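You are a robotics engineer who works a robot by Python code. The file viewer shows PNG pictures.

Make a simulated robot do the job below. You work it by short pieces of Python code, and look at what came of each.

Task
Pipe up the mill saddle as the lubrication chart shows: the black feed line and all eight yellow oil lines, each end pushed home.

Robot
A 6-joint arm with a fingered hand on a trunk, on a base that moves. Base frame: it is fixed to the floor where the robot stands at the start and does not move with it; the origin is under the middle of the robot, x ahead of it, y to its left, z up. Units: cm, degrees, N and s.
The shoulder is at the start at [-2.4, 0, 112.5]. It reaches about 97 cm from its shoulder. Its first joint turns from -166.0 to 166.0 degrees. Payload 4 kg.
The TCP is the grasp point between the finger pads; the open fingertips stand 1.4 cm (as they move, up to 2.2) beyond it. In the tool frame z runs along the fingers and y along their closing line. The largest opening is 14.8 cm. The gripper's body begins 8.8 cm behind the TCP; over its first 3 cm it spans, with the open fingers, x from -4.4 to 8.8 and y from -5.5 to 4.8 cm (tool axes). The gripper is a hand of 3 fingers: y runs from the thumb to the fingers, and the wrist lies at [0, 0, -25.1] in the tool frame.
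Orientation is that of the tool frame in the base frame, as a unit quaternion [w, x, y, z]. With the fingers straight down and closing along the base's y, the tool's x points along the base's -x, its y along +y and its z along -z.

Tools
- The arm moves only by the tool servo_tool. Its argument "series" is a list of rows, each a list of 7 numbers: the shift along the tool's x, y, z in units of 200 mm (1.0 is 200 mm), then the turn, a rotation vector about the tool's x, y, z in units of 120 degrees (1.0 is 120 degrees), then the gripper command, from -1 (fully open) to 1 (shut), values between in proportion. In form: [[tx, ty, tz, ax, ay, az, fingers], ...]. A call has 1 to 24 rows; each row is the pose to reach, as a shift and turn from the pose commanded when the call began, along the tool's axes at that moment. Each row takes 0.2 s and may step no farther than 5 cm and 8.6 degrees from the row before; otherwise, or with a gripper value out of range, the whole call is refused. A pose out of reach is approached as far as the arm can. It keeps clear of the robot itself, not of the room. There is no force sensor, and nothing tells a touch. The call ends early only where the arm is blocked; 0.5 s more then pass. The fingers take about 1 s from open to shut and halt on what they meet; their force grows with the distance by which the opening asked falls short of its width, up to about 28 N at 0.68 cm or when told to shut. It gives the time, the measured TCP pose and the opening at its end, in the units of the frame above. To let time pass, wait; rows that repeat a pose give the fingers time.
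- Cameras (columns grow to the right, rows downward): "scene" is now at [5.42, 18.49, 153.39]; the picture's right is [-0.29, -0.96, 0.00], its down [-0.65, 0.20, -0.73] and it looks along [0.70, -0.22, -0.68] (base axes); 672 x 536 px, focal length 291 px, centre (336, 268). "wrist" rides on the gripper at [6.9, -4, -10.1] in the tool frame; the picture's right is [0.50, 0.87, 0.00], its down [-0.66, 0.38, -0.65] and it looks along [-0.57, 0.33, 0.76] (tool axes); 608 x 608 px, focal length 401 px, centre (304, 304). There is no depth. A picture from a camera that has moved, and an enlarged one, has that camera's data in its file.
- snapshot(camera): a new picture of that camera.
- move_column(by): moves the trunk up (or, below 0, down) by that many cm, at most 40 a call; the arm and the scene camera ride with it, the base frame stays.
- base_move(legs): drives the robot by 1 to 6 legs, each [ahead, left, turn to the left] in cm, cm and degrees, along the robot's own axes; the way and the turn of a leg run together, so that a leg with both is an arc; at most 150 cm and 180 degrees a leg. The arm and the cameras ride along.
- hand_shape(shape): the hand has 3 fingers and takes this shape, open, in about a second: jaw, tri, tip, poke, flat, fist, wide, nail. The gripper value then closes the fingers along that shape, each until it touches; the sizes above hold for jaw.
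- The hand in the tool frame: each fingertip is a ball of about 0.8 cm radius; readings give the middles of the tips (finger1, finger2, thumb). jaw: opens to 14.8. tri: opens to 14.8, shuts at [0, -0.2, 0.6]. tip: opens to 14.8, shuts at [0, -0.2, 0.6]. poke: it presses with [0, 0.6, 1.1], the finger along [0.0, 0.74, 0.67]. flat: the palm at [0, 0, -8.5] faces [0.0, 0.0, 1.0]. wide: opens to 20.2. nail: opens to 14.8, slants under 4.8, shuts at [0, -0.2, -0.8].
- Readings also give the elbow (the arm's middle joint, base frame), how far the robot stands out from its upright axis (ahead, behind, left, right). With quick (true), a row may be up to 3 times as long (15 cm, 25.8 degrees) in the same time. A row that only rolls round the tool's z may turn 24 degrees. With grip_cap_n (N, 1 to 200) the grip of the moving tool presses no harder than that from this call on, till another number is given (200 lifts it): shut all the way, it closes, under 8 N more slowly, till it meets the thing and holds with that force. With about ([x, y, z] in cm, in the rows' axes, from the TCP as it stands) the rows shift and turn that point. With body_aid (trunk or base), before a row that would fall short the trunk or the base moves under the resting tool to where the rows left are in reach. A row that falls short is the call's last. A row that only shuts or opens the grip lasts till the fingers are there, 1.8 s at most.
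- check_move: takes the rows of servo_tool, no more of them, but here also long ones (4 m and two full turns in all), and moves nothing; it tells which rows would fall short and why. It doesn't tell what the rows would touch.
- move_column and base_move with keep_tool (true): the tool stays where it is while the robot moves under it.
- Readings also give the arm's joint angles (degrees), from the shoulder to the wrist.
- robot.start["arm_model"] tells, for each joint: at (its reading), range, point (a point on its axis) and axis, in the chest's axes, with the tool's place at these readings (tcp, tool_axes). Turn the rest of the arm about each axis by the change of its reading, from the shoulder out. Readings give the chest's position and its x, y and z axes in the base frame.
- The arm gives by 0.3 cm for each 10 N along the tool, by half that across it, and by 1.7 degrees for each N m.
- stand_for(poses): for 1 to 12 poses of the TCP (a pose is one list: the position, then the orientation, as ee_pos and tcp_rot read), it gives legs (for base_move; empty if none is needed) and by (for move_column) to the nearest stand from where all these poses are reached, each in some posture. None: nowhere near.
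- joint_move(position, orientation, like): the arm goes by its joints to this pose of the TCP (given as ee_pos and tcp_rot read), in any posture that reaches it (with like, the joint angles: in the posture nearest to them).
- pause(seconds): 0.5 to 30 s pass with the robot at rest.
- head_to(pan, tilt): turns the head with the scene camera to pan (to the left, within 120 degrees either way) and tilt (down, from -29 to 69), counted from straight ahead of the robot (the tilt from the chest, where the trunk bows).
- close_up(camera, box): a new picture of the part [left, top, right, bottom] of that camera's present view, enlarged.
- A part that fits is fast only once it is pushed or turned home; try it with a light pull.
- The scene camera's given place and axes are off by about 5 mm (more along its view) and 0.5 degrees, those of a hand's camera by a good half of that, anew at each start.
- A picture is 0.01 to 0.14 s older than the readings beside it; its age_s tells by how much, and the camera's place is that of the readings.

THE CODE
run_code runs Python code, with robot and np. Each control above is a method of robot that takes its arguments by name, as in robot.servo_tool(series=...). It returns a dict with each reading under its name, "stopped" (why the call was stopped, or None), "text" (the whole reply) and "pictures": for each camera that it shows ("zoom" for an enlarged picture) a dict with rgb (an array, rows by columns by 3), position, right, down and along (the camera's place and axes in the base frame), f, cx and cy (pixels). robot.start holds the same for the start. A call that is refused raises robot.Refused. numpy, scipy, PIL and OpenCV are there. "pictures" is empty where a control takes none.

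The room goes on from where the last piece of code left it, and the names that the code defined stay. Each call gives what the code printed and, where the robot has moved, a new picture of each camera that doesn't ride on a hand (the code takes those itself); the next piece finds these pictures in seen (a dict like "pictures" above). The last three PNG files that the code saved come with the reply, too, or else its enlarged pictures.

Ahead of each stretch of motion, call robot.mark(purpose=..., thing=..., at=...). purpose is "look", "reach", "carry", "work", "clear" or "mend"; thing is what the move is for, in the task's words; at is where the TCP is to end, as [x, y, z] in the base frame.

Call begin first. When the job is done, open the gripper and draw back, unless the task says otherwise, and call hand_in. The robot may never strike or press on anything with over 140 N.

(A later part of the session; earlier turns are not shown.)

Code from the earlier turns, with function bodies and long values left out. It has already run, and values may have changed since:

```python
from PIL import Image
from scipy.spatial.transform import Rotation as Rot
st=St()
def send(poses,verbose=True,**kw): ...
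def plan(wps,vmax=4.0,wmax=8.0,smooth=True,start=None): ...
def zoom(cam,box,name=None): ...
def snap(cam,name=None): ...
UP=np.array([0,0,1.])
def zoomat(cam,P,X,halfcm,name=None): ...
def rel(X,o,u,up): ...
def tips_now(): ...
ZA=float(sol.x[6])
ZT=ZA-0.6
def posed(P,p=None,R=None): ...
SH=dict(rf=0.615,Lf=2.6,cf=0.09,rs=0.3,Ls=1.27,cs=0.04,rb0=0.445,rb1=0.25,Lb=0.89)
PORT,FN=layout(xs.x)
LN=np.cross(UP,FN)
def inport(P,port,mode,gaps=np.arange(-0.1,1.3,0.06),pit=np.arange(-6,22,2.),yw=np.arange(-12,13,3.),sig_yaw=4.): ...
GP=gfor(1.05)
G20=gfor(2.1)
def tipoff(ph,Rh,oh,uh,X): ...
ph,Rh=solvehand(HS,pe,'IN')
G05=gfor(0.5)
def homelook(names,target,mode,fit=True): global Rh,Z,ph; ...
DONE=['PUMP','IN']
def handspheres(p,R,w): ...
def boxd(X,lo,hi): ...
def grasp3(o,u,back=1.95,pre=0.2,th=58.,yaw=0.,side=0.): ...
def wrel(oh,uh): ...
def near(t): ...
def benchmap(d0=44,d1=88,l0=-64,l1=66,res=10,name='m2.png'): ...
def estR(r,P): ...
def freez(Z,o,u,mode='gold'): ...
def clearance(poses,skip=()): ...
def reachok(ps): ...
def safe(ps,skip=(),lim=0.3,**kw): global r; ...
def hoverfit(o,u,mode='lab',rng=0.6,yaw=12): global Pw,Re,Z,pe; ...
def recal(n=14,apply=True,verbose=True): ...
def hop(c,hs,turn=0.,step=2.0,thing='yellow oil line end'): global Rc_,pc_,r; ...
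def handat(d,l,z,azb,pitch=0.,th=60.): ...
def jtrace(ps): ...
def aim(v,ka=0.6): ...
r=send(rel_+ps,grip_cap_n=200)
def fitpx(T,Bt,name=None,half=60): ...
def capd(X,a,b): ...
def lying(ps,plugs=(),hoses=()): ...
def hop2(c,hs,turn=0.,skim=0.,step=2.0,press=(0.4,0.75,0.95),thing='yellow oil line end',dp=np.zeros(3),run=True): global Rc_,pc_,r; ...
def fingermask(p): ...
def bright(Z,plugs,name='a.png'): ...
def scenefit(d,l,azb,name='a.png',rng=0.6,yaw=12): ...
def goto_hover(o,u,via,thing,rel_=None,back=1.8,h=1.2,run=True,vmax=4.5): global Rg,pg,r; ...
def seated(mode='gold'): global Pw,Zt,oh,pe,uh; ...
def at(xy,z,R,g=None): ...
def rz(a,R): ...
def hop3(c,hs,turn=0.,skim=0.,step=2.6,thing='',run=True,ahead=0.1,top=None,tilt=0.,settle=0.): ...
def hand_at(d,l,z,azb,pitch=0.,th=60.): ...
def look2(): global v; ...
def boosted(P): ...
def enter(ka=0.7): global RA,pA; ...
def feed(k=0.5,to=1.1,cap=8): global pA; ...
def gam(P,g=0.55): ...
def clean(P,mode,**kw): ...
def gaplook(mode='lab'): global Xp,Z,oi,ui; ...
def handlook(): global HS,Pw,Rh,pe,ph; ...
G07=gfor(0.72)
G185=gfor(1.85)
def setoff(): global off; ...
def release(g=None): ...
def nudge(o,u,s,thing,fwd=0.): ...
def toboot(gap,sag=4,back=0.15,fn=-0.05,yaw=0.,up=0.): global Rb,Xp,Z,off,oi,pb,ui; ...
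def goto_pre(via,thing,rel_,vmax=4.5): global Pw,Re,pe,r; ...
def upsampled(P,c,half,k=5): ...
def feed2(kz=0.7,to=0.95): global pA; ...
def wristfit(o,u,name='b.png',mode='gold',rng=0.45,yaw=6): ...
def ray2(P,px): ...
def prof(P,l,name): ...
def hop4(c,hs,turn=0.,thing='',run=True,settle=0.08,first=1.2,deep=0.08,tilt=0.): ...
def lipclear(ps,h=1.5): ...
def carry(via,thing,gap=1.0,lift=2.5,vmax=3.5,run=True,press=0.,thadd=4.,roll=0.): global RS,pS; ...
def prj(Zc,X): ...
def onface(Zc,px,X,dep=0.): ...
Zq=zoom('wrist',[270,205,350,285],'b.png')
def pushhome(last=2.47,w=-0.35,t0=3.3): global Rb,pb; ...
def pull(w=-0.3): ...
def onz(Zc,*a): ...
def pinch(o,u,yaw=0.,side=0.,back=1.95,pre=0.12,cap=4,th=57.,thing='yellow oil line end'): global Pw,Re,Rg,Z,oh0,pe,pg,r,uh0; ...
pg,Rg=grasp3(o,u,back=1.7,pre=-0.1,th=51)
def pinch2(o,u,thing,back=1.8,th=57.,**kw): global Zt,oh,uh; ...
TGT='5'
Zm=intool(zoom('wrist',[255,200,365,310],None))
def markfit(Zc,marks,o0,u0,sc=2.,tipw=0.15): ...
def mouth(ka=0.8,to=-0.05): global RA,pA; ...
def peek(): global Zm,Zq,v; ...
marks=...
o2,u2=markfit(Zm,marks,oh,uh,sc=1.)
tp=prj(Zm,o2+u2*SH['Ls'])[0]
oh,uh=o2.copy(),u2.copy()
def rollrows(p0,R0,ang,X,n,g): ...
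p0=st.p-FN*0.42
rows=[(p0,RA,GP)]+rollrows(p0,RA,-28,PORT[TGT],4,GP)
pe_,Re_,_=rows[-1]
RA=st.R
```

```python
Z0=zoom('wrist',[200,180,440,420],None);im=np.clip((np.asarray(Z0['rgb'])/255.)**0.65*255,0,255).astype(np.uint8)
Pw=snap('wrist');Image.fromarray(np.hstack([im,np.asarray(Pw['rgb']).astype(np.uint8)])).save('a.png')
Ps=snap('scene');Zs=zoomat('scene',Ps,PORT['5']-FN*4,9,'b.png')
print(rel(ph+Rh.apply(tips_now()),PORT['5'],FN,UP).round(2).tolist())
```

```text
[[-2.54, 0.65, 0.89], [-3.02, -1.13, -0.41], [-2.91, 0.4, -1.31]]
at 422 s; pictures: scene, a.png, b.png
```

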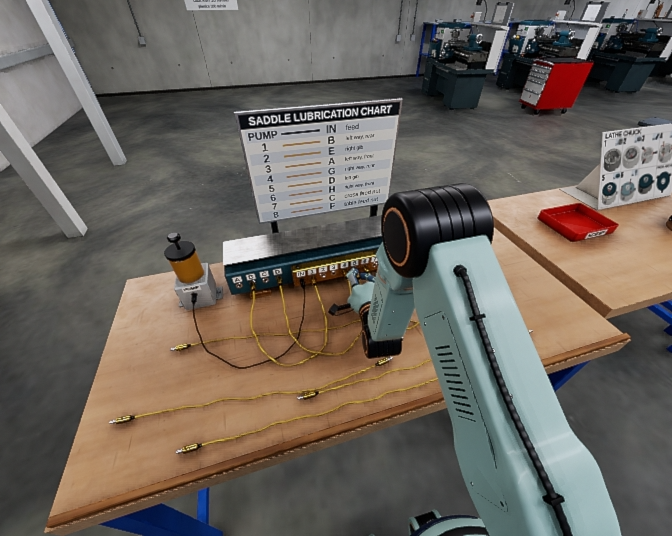

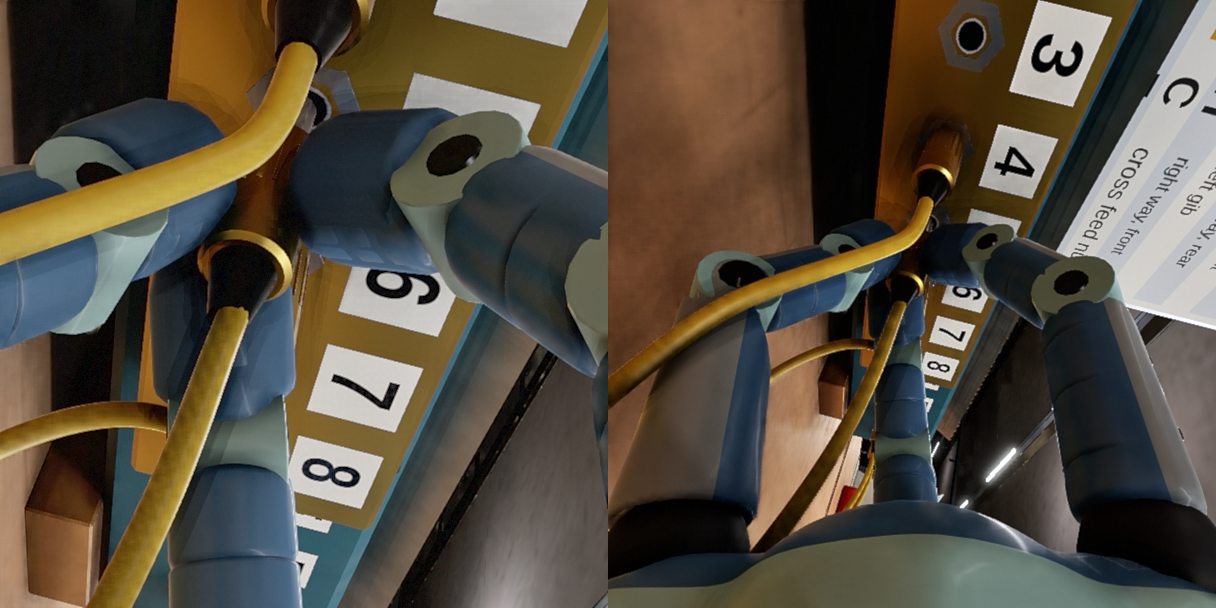

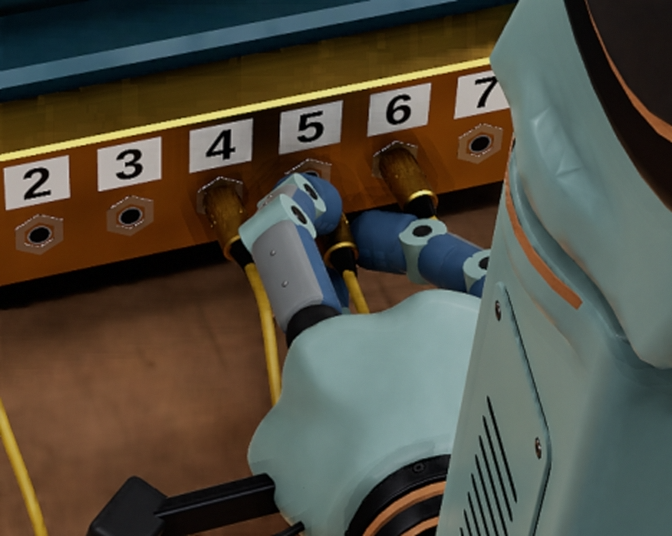

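```python
pc,Rc=st.p.copy(),st.R
for tot in(15,8,4,0,-5,-40,-46,-52,-58):
    q=rollrows(pc,Rc,tot+40,PORT[TGT],1,GP)[0];print(tot,end=' ');clearance([(q[0]+FN*0.6,q[1],1-1.25/7.4)])
```

```text
15 clear {'manifold': (0.92, 0, 0), 'plug6': (0.69, 0, 14), 'plug4': (-0.07, 0, 27)}
8 clear {'manifold': (0.92, 0, 0), 'plug6': (0.44, 0, 14), 'plug4': (0.04, 0, 27)}
4 clear {'manifold': (0.92, 0, 0), 'plug6': (0.3, 0, 14), 'plug4': (0.14, 0, 27)}
0 clear {'manifold': (0.92, 0, 0), 'plug6': (0.18, 0, 14), 'plug4': (0.26, 0, 27)}
-5 clear {'manifold': (0.92, 0, 0), 'plug6': (0.03, 0, 15), 'plug4': (0.42, 0, 27)}
-40 clear {'manifold': (0.92, 0, 0), 'plug6': (0.16, 0, 14), 'plug4': (1.08, 0, 1)}
-46 clear {'manifold': (0.92, 0, 0), 'plug6': (0.35, 0, 14), 'plug4': (0.83, 0, 2)}
-52 clear {'manifold': (0.92, 0, 0), 'plug6': (0.56, 0, 14), 'plug4': (0.56, 0, 2)}
-58 clear {'manifold': (0.92, 0, 0), 'plug6': (0.75, 0, 12), 'plug4': (0.29, 0, 2)}
at 422 s; pictures: none, as the robot has not moved
```

```python
p0=st.p-FN*0.65
rows=[(p0,st.R,GP)]+rollrows(p0,st.R,-12,PORT[TGT],2,GP)
safe(rows,lim=-0.5);RA=st.R;peek()
Ps=snap('scene');Zs=zoomat('scene',Ps,PORT['5']-FN*4,9,'b.png')
```

```text
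rows 3 max joint step 6.2 end [  0.  46. 122.  11. -77.   7.]
clear {'manifold': (2.19, 0, 0), 'plug6': (0.7, 0, 13), 'plug4': (0.96, 2, 2)}
t 422.9 pos [77.95, -10.81, 94.06] w 1.03 tips [[1.02, 0.71, 0.6], [-1.07, 0.64, 0.57], [0.01, -1.42, 0.51]] j [0.5, 46.0, 0.0, 121.9, 10.5, -77.3, 6.8] stop None
  err [0.04 0.   0.05] [ 0.21 -0.08 -0.04]
dp [ 0.02  0.03 -0.03] dr [0.1  0.01 0.03] res [0.0, -0.0, -0.3, -0.2]
['3', 'F'] lag [ 0.08 -0.06 -0.02] width 1.03
tip: depth -0.43 left -0.04 up -0.06 yaw -3.4 pitch -0.8
bore px [[349.  77.]] tip px [[328. 112.]]
at 423 s; pictures: scene, a.png, b.png
```

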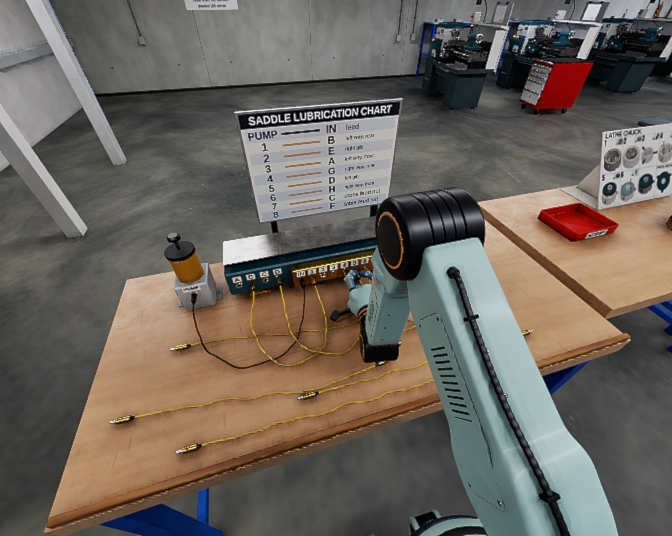

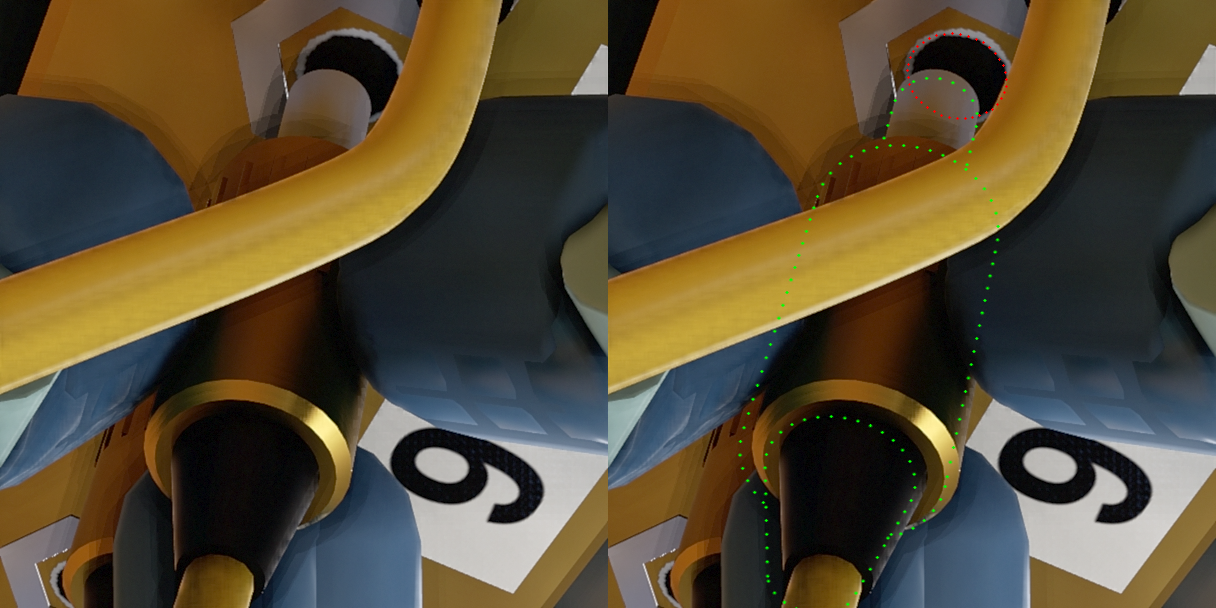

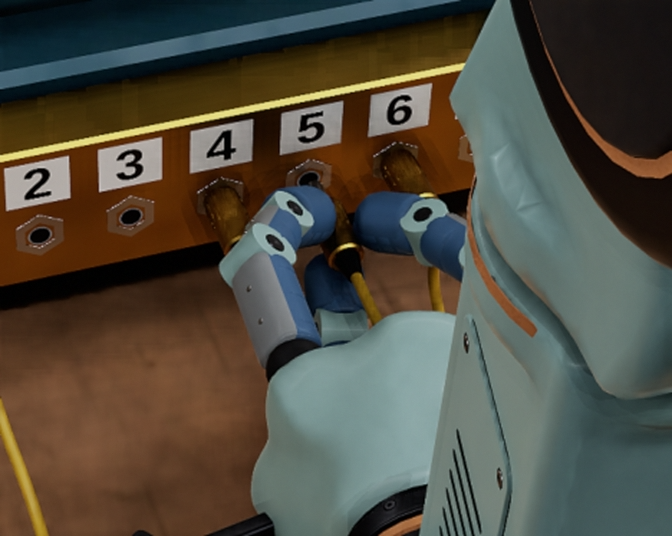

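```python
marks={0:[(279,135),(290,92),(302,76),(326,69),(352,78),(368,97),(371,115),(366,140)],
1:[(222,172),(245,148),(275,137),(305,137),(335,143),(146,430),(145,455),(152,480),(170,500),(362,400),(355,445),(349,485),(332,512),(305,526)],
2:[(172,455),(174,520),(176,570),(318,480),(290,535),(262,588),(225,412),(265,417),(300,440),(190,425)]}
o2,u2=markfit(Zm,marks,oh,uh,sc=1.);wrel(o2,u2);v=tipoff(ph,Rh,o2,u2,PORT[TGT]);bright(Zm,[(o2,u2)])
tp=prj(Zm,o2+u2*SH['Ls'])[0];print(tp,[onface(Zq,tp,PORT[TGT],d).round(2) for d in(-0.6,-0.45,-0.3,-0.15)],onface(Zq,(351,76),PORT[TGT]).round(2))
```

```text
[80.22  0.52  1.8  -0.79 -0.16] [-0.8, -0.7, -0.3, -0.3, -1.2, -1.0, 0.2, 0.4, 0.4, 1.7, 1.8, 0.8, 1.5, 0.0, -0.1, 1.1, 0.2, -1.0, -0.2, 1.2, 1.3, -0.3, -1.5, -1.1, -0.7, -0.6, -1.4, -0.4, 0.2, -0.1, -1.4, -0.6, -0.1, 1.8, 0.1]
tips rel plug [[-1.35, -0.27, 1.2], [-1.65, -1.3, -0.78], [-1.65, 0.99, -0.77]]
tip: depth -0.34 left -0.02 up -0.07 yaw -3.1 pitch -1.9
[330.01 102.16] [array([-0.6 ,  0.17, -0.1 ]), array([-0.45,  0.06, -0.09]), array([-0.3 , -0.05, -0.07]), array([-0.15, -0.16, -0.05])] [0.   0.02 0.01]
at 423 s; pictures: scene, a.png
```

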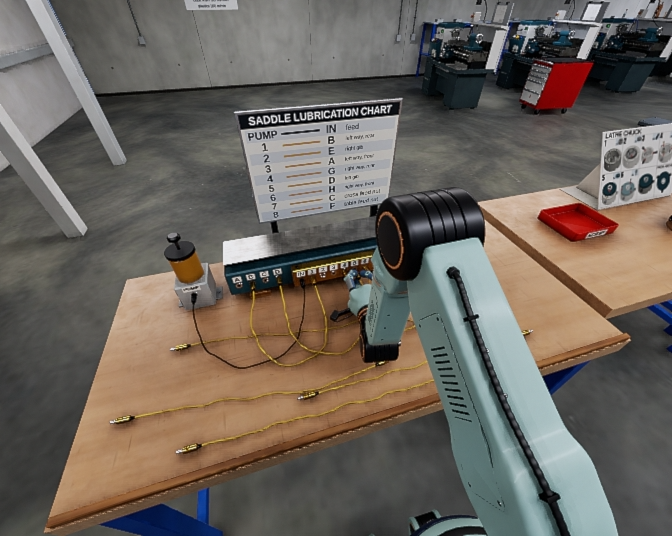

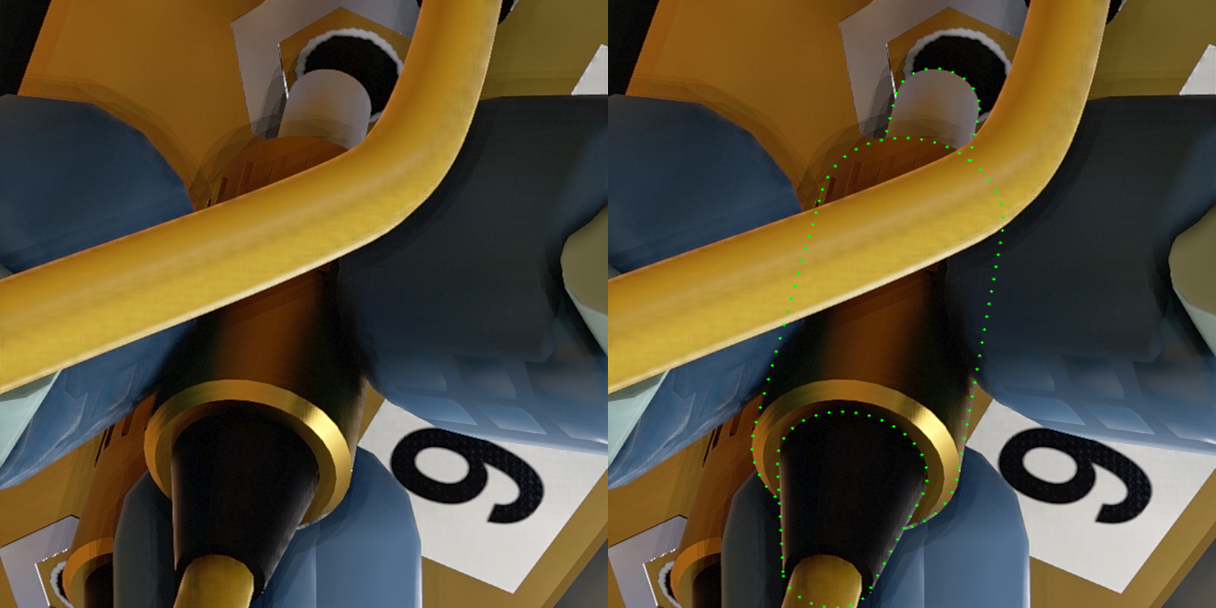

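```python
oh,uh=o2.copy(),u2.copy();pA,RA=aim(v,0.7)
safe([(pA-FN*0.2,RA,GP),(pA+FN*0.1,RA,GP),(pA+FN*0.4,RA,GP)],lim=-0.5);peek()
```

```text
rows 3 max joint step 3.5 end [  2.  47. 121.   7. -78.   7.]
clear {'manifold': (1.51, 2, 0), 'plug6': (0.6, 2, 14), 'plug4': (0.91, 2, 2)}
t 424.0 pos [78.74, -11.03, 93.88] w 1.04 tips [[1.02, 0.71, 0.6], [-1.08, 0.58, 0.48], [0.01, -1.42, 0.51]] j [1.7, 47.1, 0.0, 120.5, 7.1, -78.2, 7.0] stop None
  err [ 0.11 -0.01 -0.13] [-0.15  0.08 -0.02]
dp [0.   0.06 0.02] dr [-0.1  -0.   -0.02] res [-0.0, -0.0, 0.3, 0.2]
['3', 'F'] lag [ 0.08  0.02 -0.04] width 1.04
tip: depth 0.40 left 0.08 up -0.01 yaw -1.0 pitch -0.5
bore px [[319. 144.]] tip px [[330. 102.]]
at 424 s; pictures: scene, a.png
```

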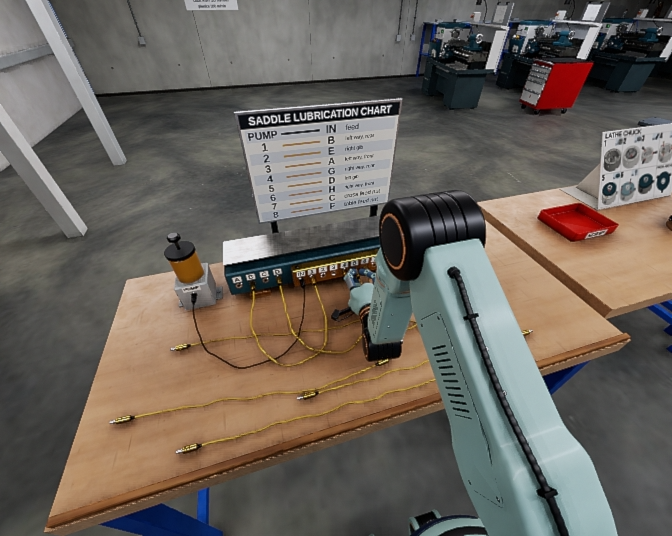

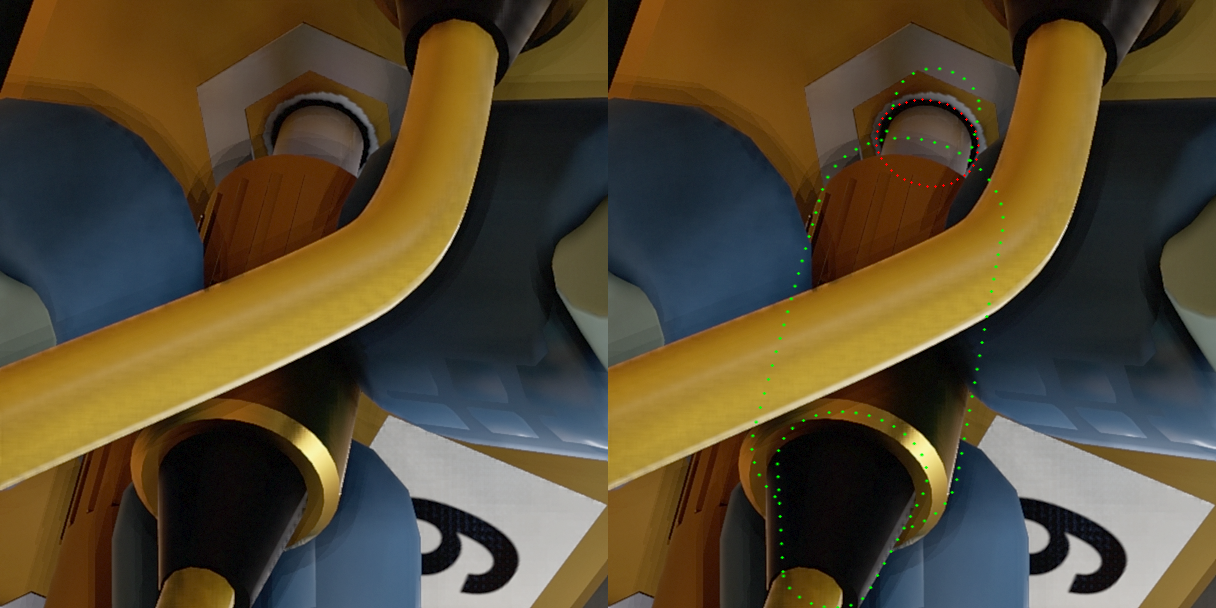

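```python
p0=st.p.copy()
safe([(p0,RA,G07),(p0+FN*0.2,RA,G07),(p0+FN*0.45,RA,G07),(p0+FN*0.62,RA,G07)],lim=-0.5,grip_cap_n=9);peek()
```

```text
rows 4 max joint step 0.5 end [  2.  47. 119.   7. -77.   7.]
clear {'manifold': (0.92, 3, 0), 'plug6': (0.47, 3, 13), 'plug4': (0.65, 3, 2)}
t 425.3 pos [79.18, -11.01, 93.88] w 0.99 tips [[1.02, 0.65, 0.51], [-0.92, 0.51, 0.49], [-0.03, -1.29, 0.68]] j [1.7, 47.3, 0.0, 119.6, 7.1, -77.6, 7.0] stop None
  err [-0.06  0.09 -0.13] [-0.15  0.08 -0.02]
dp [ 0.03  0.03 -0.  ] dr [-0.12  0.    0.02] res [-0.0, -0.0, 0.3, 0.0]
['3', 'F'] lag [-0.11  0.07 -0.05] width 0.99
tip: depth 0.83 left 0.13 up -0.03 yaw -0.9 pitch -0.5
bore px [[309. 187.]] tip px [[330. 102.]]
at 425 s; pictures: scene, a.png
```

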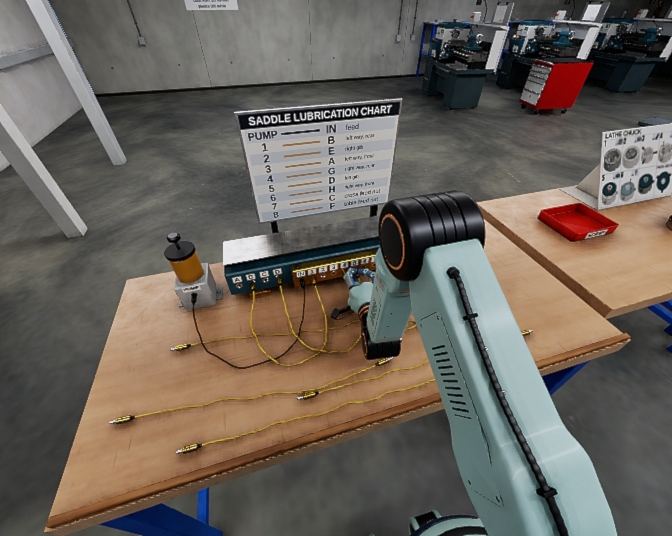

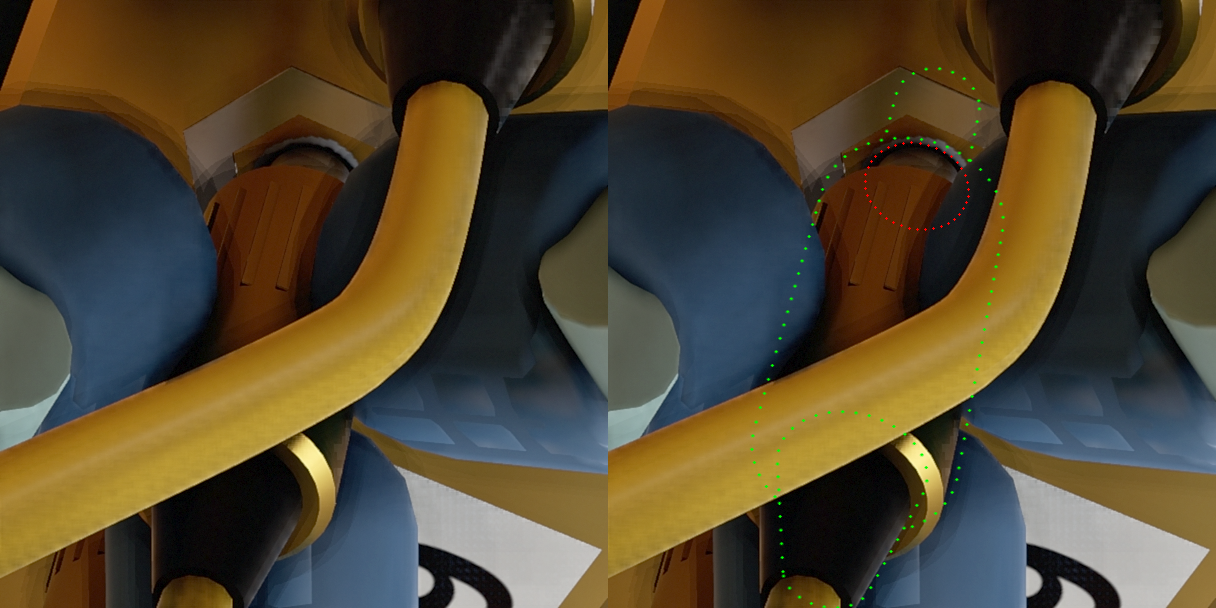

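```python
t=rel(ph+Rh.apply(tips_now()),PORT[TGT],FN,UP);print(t.round(2).tolist(),t.mean(0).round(2))
cen=np.array([0,0,0.55]);Xp=PORT[TGT];Rb=st.R
lagv=(ph-st.p)@np.c_[FN,LN,UP];off=np.c_[FN,LN,UP]@(lagv*[0,0.6,0.6])
def cpose(t,o=None,u=None,w=0.0):
    o=Xp if o is None else o;u=FN if u is None else u
    return o-u*t+UP*w-Rb.apply(cen)-off
p1=cpose(0.7+3.3,w=-0.08);print(((p1-st.p)@np.c_[FN,LN,UP]).round(2))
robot.mark(purpose='reach',thing='boot of the yellow oil line end in port 5',at=p1.tolist())
p0=st.p-FN*0.1
safe([(p0,Rb,G185),(p0*0.5+p1*0.5,Rb,G185),(p1,Rb,G185)],grip_cap_n=200,lim=-0.7)
handlook();Z=posed(zoom('wrist',[245,175,385,315],None),ph,Rh);q=gam(Z);q['keepfm']=True;oi,ui=inport(q,Xp,'lab');bright(Z,[(oi,ui)])
print(rel(ph+Rh.apply(tips_now()),PORT[TGT],FN,UP).round(2).tolist(),rel(ph+Rh.apply(cen),Xp,FN,UP).round(2))
```

```text
[[-1.84, 0.89, 0.83], [-2.21, -0.97, 0.43], [-2.15, 0.14, -1.17]] [-2.07  0.02  0.03]
[-2.05  0.02 -0.17]
rows 3 max joint step 1.7 end [  2.  47. 123.   7. -80.   8.]
clear {'manifold': (0.91, 0, 0), 'plug6': (0.33, 0, 12), 'plug4': (0.68, 0, 1)}
t 426.4 pos [77.27, -10.88, 93.8] w 1.73 tips [[1.41, 0.81, 0.47], [-1.36, 0.74, 0.54], [0.02, -1.72, 0.6]] j [1.8, 46.8, 0.0, 122.9, 6.9, -80.4, 7.4] stop None
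  err [ 0.05 -0.06 -0.03] [-0.15  0.08 -0.02]
dp [ 0.06  0.06 -0.03] dr [-0.05 -0.    0.04] res [0.0, -0.0, -0.0, -0.1, 0.4, 0.2]
['3', '8', 'F'] lag [0.15 0.01 0.04] width 1.73
gap 0.67 sag 2.0 yaw -2.9 {'n': 154, 'good': 66, 'rms': 0.007127580703038363} 0.389
[[-3.55, 1.18, 0.92], [-4.01, -1.5, 0.62], [-3.93, 0.22, -1.68]] [[-3.85 -0.04 -0.01]]
at 426 s; pictures: scene, a.png
```

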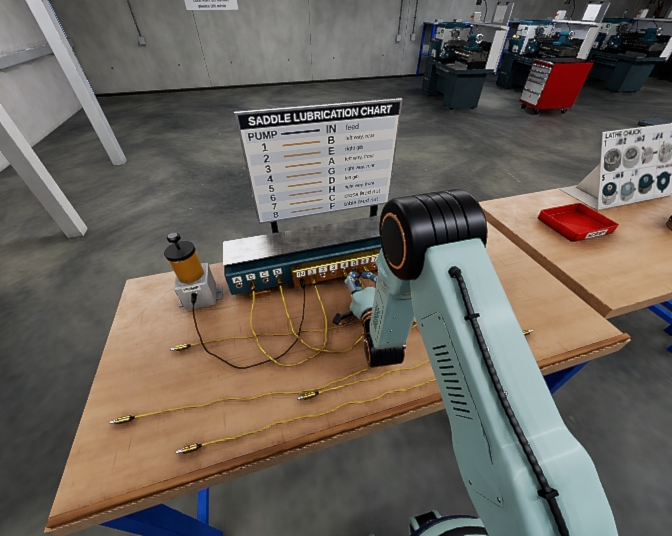

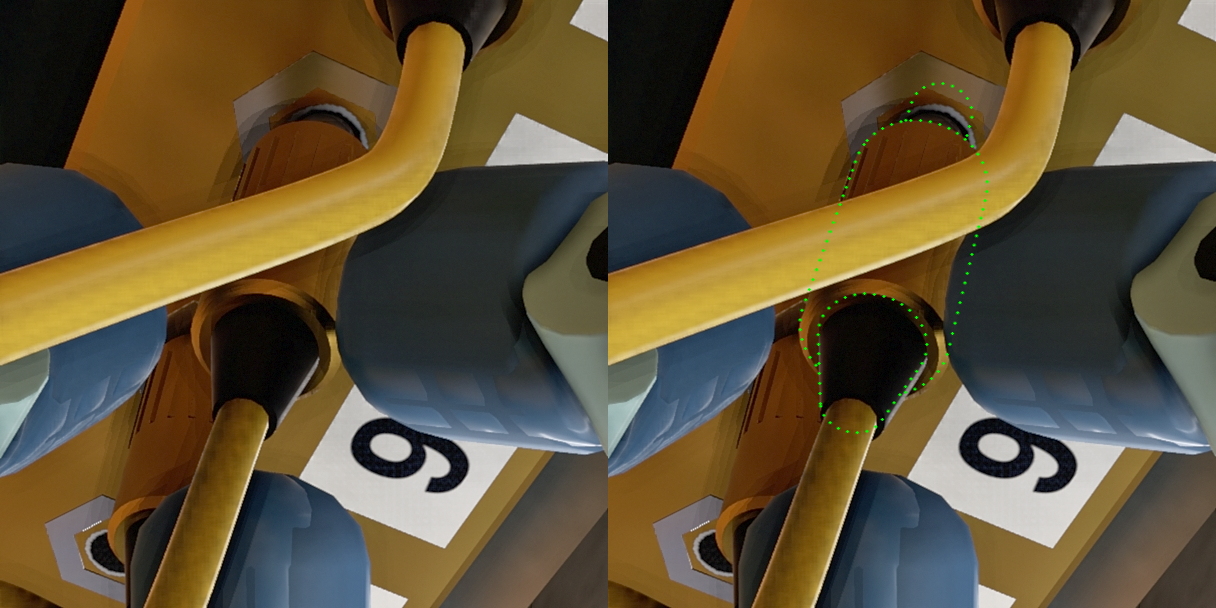

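```python
def push3(last=2.3,t0=None,w=-0.05,yl=0.):
    g=(Xp-oi)@ui;t0=t0 or g+3.45
    robot.mark(purpose='work',thing='yellow oil line end in port '+TGT+' (push home)',at=cpose(last,w=w).tolist())
    ts=[t for t in np.arange(last,t0-0.15,0.35)][::-1]
    pb=cpose(t0,w=w-0.05)+LN*yl
    safe([(pb,Rb,G05),(pb,Rb,G05)]+[(cpose(t,w=w),Rb,G05) for t in ts],grip_cap_n=6,lim=-0.5);homelook(near(TGT),TGT,'gold');bright(Z,[(Xp,FN)])
def pull3(w=-0.05):
    robot.mark(purpose='work',thing='yellow oil line end in port '+TGT+' (light pull)',at=cpose(3.75,w=w).tolist())
    safe([(cpose(t,w=w),Rb,G05) for t in (3.1,3.5,3.75)],lim=-0.5);homelook(near(TGT),TGT,'gold');bright(Z,[(Xp,FN)])
push3(2.3,yl=0.08)
```

```text
rows 7 max joint step 0.7 end [  2.  47. 120.   7. -78.   7.]
clear {'plug6': (0.57, 6, 14), 'plug4': (0.77, 6, 1), 'manifold': (1.28, 6, 0)}
t 427.9 pos [78.17, -10.88, 93.88] w 0.81 tips [[0.82, 0.35, 0.32], [-0.83, 0.37, 0.43], [-0.07, -0.89, 0.47]] j [1.7, 47.1, 0.0, 121.0, 7.1, -78.6, 7.1] stop None
  err [-0.73  0.15  0.02] [-0.25  0.09  0.1 ]
dp [ 0.01  0.08 -0.05] dr [-0.11  0.01 -0.02] res [-0.0, -0.1, 0.2, 0.2]
['3', 'F'] lag [-0.64  0.08  0.07] tips [[-2.97, 0.82, 0.55], [-3.16, -0.82, 0.35], [-3.09, 0.19, -0.85]]
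at 428 s; pictures: scene, a.png
```

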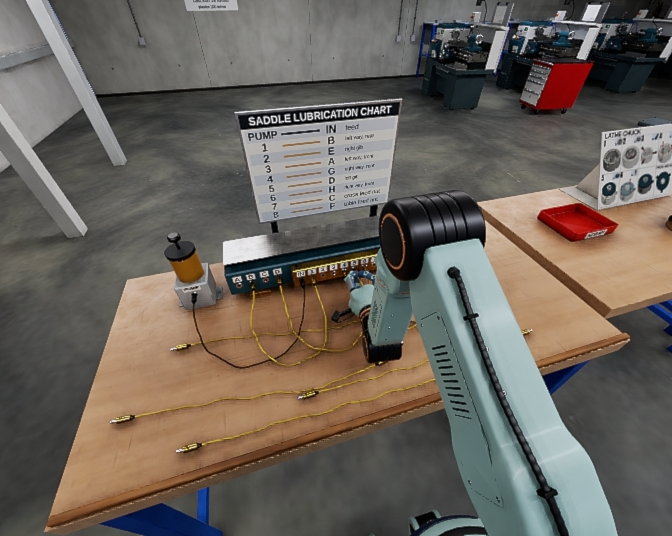

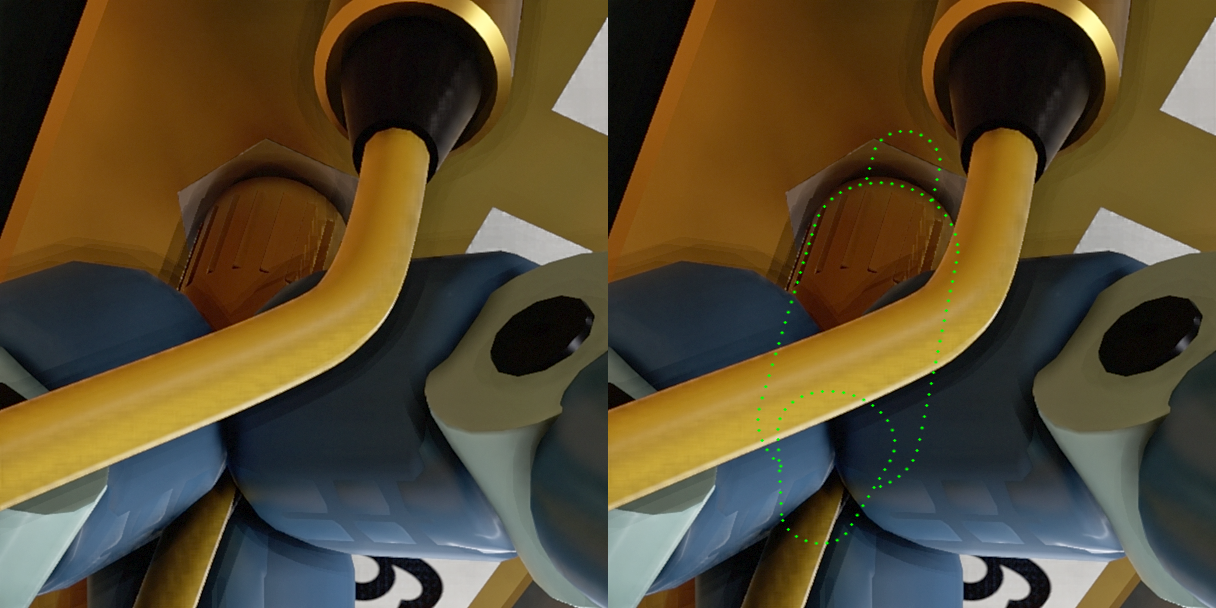

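```python
pull3()
```

```text
rows 3 max joint step 0.7 end [  2.  47. 123.   7. -80.   7.]
clear {'manifold': (2.08, 0, 0), 'plug6': (0.87, 0, 13), 'plug4': (0.92, 0, 2)}
t 429.0 pos [77.72, -11.02, 93.94] w 0.45 tips [[0.8, 0.43, 0.5], [-0.76, 0.4, 0.46], [-0.01, -0.92, 0.69]] j [1.8, 46.8, 0.0, 122.3, 6.9, -79.9, 7.3] stop None
  err [ 0.25 -0.17  0.08] [-0.17 -0.16  0.19]
dp [ 0.06  0.1  -0.04] dr [-0.12  0.01  0.06] res [-0.0, -0.0, 0.4, -0.1]
['3', 'F'] lag [0.32 0.03 0.11] tips [[-3.32, 0.7, 0.7], [-3.54, -0.74, 0.4], [-3.44, 0.08, -0.8]]
at 429 s; pictures: scene, a.png
```

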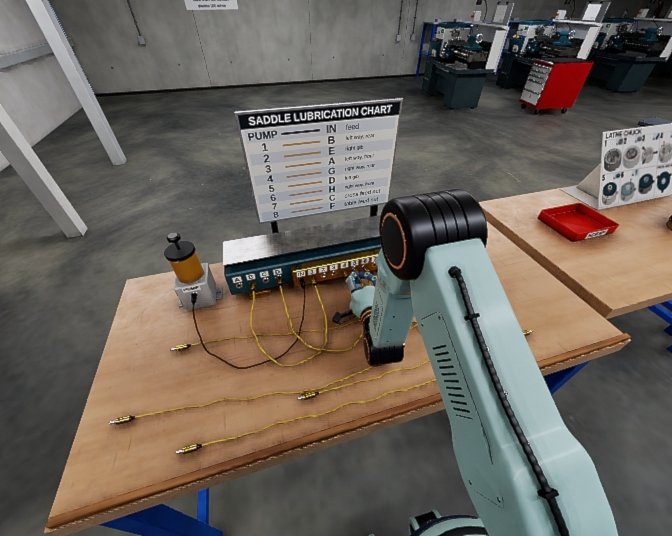

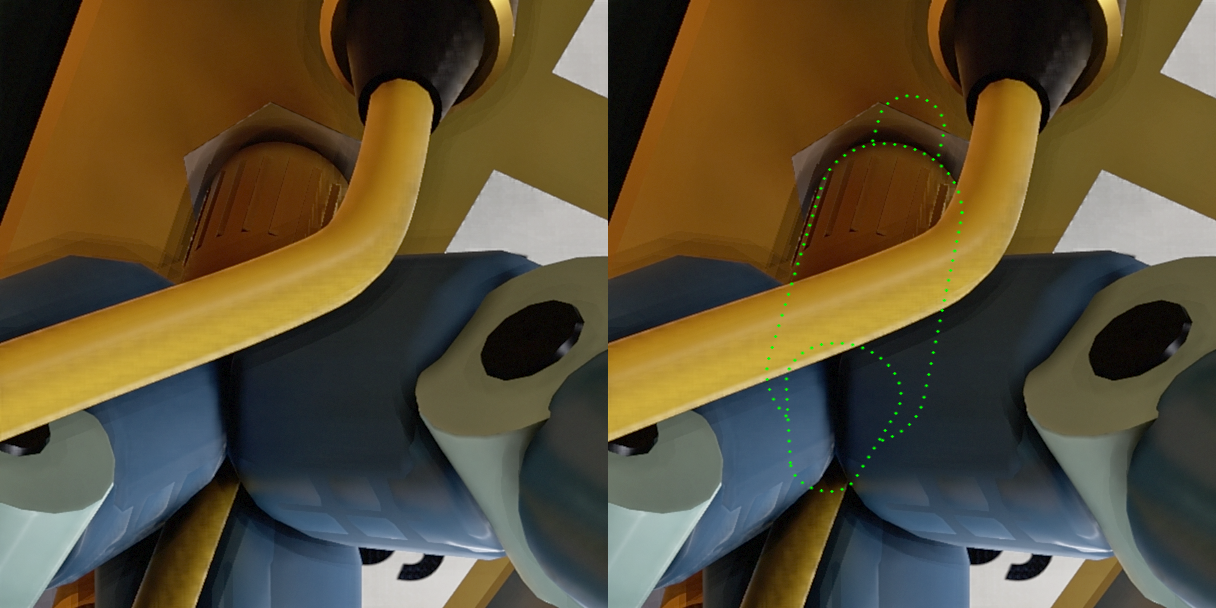

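```python
DONE.append('5')
benchmap(44,88,-20,72,res=13)
o,u,Zs=scenefit(72.8,49.4,88,name='a.png')
oR,uR,Zs=scenefit(58,59.5,87,name='b.png')
```

```text
good [90, 86, 82, 78, 76, 46, 42, 38, 37] score 0.415
[72.9  49.48 88.64] az bench 88.1
good [121, 115, 77, 50, 37, 36, 36, 35, 29] score 0.724
[57.98 59.51 88.64] az bench 86.6
at 429 s; pictures: m2.png, a.png, b.png
```

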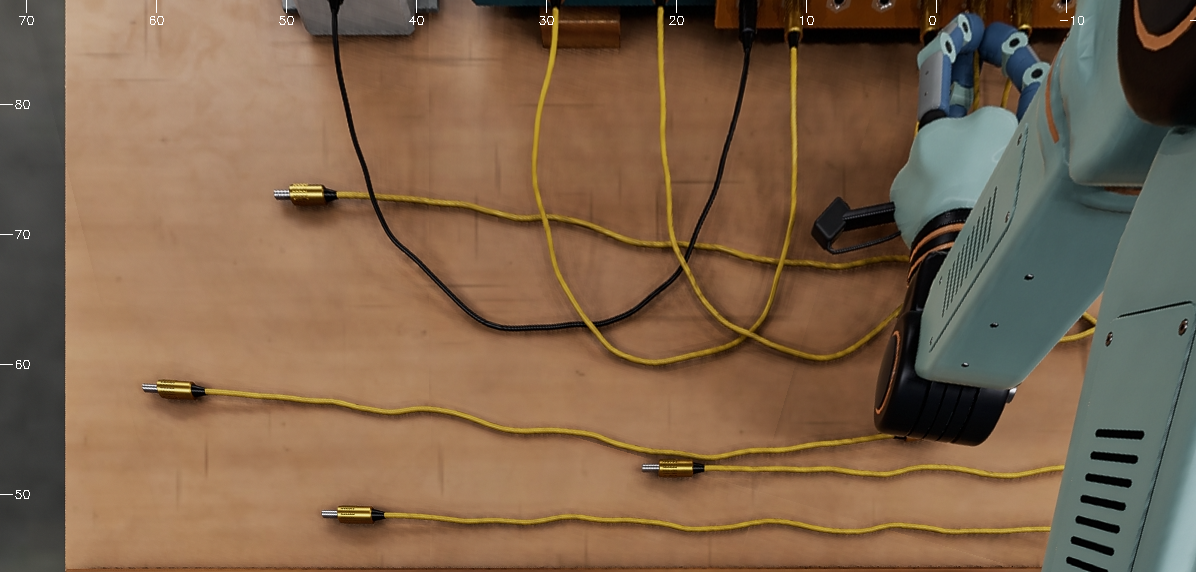

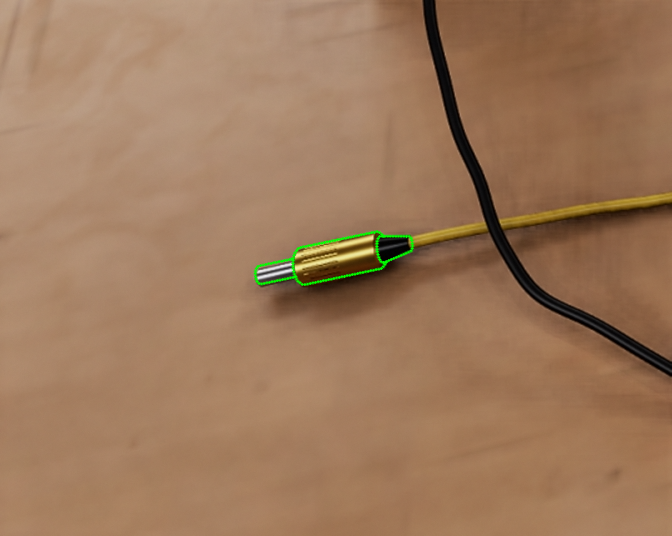

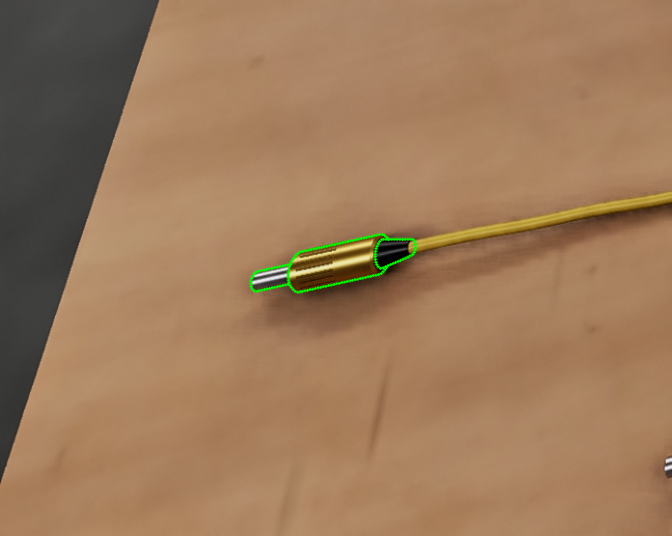

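```python
def goto_hover(o,u,via,thing,rel_=None,back=1.8,h=1.2,run=True,vmax=4.5,th=51.):
    global pg,Rg,r
    pg,Rg=grasp3(o,u,back=back,th=th,pre=0.12)
    wps=[(w[0],w[1],G20) for w in via]+[(pg+UP*4.5-u*0.6,Rg,G20),(pg+UP*h,Rg,G20)]
    ps=plan(wps,start=rel_[-1] if rel_ else None,vmax=vmax);al=(rel_ or [])+ps
    Q,mx,em=jtrace(al);print(Q.round(0)[::3].tolist(),round(mx,1));ok=reachok(al);c=clearance(al[2:] if rel_ else al)
    if not run: return al
    assert ok and c>0.2
    robot.mark(purpose='reach',thing=thing,at=pg.tolist());r=send(al,grip_cap_n=200)
def release3(side=1.):
    p0=st.p.copy();e=p0-FN*3.2+LN*1.5*side+UP*7
    robot.mark(purpose='clear',thing='yellow oil line end in port '+TGT,at=e.tolist())
    return [(p0,Rb,G185),(p0-FN*1.3+LN*0.9*side+UP*1.2,Rb,G185),(p0-FN*2.2+LN*1.4*side+UP*3.7,Rb,G185),(e,Rb,G185)]
TH='yellow oil line 3–A, end for port 3'
via=[handat(72,17,103,32,th=58),handat(72,38,99,78,th=52)]
al=goto_hover(o,u,via,TH,release3(),back=1.65,th=50,run=False)
print([round(float(min((handspheres(p,R,2)[0][:,2]-handspheres(p,R,2)[1]))-ZT),1) for p,R,g in al])
```

```text
[[2.0, 47.0, 122.0, 7.0, -80.0, 7.0], [-0.0, 40.0, 129.0, 9.0, -80.0, 7.0], [-2.0, 27.0, 134.0, 5.0, -65.0, 15.0], [-3.0, 18.0, 133.0, -12.0, -42.0, 41.0], [-3.0, 16.0, 127.0, -47.0, -34.0, 85.0], [-9.0, 24.0, 114.0, -78.0, -36.0, 102.0], [-16.0, 36.0, 93.0, -105.0, -44.0, 119.0], [-23.0, 52.0, 74.0, -113.0, -46.0, 126.0]] 15.7
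rows 22 max joint step 15.7 end [ -23.   53.   73. -112.  -45.  125.]
clear {'plug4': (2.72, 0, 24), 'plug5': (2.73, 0, 24)}
[0.7, 1.9, 4.4, 7.7, 8.1, 9.1, 10.0, 11.0, 12.0, 12.8, 13.5, 13.8, 13.2, 12.5, 11.9, 11.2, 10.5, 9.3, 7.1, 4.7, 2.3, 0.9]
at 429 s; pictures: none, as the robot has not moved
```

```python
goto_hover(o,u,via,TH,release3(),back=1.65,th=50)
o,u=hoverfit(o,u);u[2]=0;u/=np.linalg.norm(u);o[2]=ZA
```

```text
[[2.0, 47.0, 122.0, 7.0, -80.0, 7.0], [-0.0, 40.0, 129.0, 9.0, -80.0, 7.0], [-2.0, 27.0, 134.0, 5.0, -65.0, 15.0], [-3.0, 18.0, 133.0, -12.0, -42.0, 41.0], [-3.0, 16.0, 127.0, -47.0, -34.0, 85.0], [-9.0, 24.0, 114.0, -78.0, -36.0, 102.0], [-16.0, 36.0, 93.0, -105.0, -44.0, 119.0], [-23.0, 52.0, 74.0, -113.0, -46.0, 126.0]] 15.7
rows 22 max joint step 15.7 end [ -23.   53.   73. -112.  -45.  125.]
clear {'plug4': (2.72, 0, 24), 'plug5': (2.73, 0, 24)}
t 434.5 pos [78.46, 38.08, 90.61] w 2.05 tips [[1.47, 0.9, 0.61], [-1.56, 0.95, 0.64], [0.01, -1.7, 0.61]] j [-23.3, 53.2, 0.0, 73.3, -112.3, -44.9, 124.5] stop None
  err [ 0.06 -0.01 -0.22] [-0.42 -0.24  0.16]
est-cmd [ 0.03 -0.03 -0.08]
good [86, 79, 41, 41, 41, 40, 40, 39, 20] score 0.424
[73.46 49.54 88.64] 82.4 moved [[ 0.08 -0.56 -0.  ]]
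free z [73.49 49.55 88.59] pitch -0.8 93
at 435 s; pictures: scene, a.png
```

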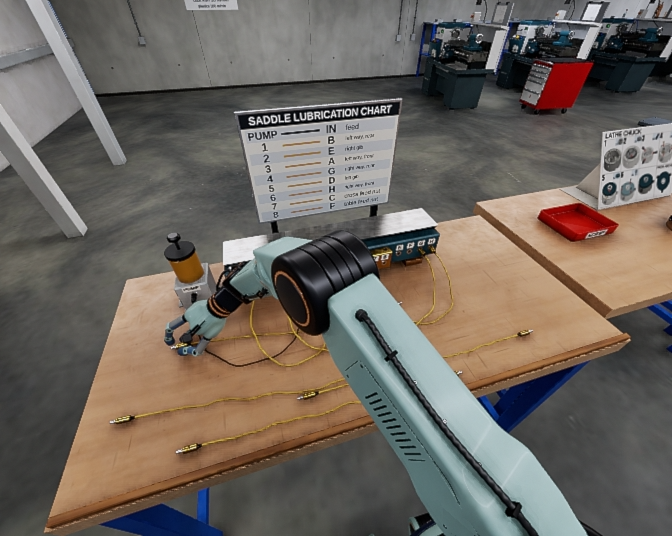

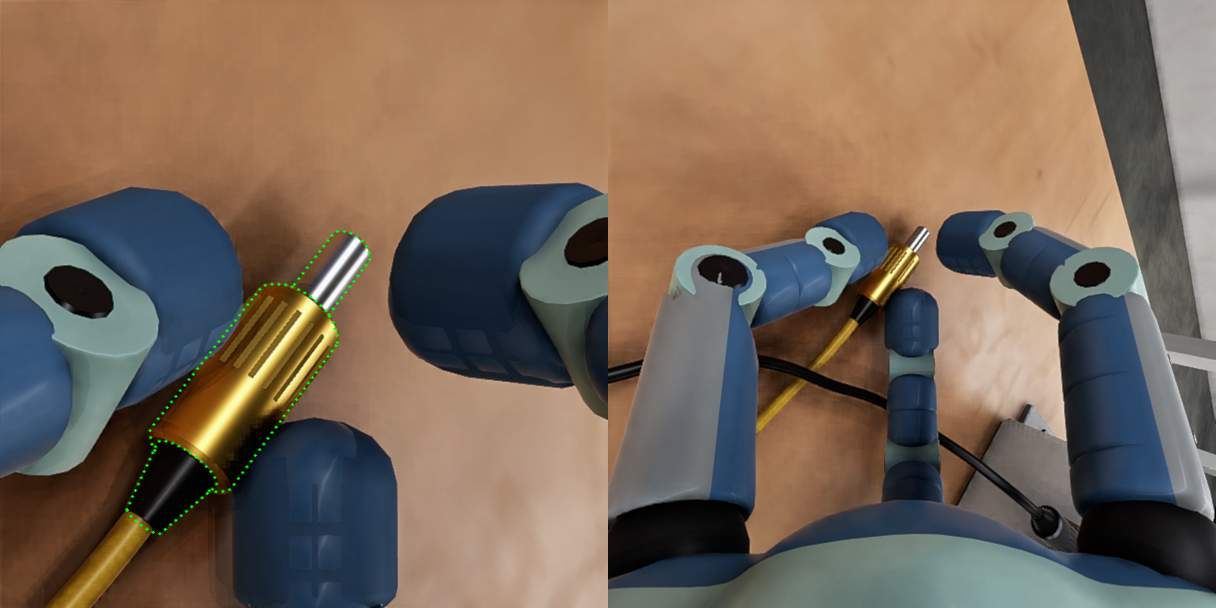

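```python
pinch2(o,u,TH,back=1.65,pre=0.12,th=50)
```

```text
rows 5 max joint step 3.5 end [ -23.   56.   70. -114.  -47.  125.]
clear {}
t 436.1 pos [78.98, 38.11, 89.63] w 1.38 tips [[0.77, 0.43, 0.39], [-1.1, 0.87, 0.56], [0.08, -1.31, 0.48]] j [-22.9, 55.7, 0.0, 69.7, -113.9, -46.7, 125.8] stop None
  err [-0.04  0.01 -0.06] [-0.23  0.33 -0.1 ]
lag [-0.01 -0.01  0.05] tips [[-0.69, -0.02, 1.5], [-1.51, -1.35, 0.3], [-1.66, 1.15, 0.2]] half 1.25 R1 0.9 swivel 0.22
s0 0.13 th,yaw,back,w,s [46.51 -2.03  1.72  0.16  0.12] {'good': 91, 'spigot': 27, 'of': 97} [91, 71, 67, 61, 46, 34]
tips rel plug [[-0.65, 0.08, 1.38], [-1.59, -1.26, 0.28], [-1.66, 1.25, 0.1]]
width 1.38
at 436 s; pictures: scene, a.png
```

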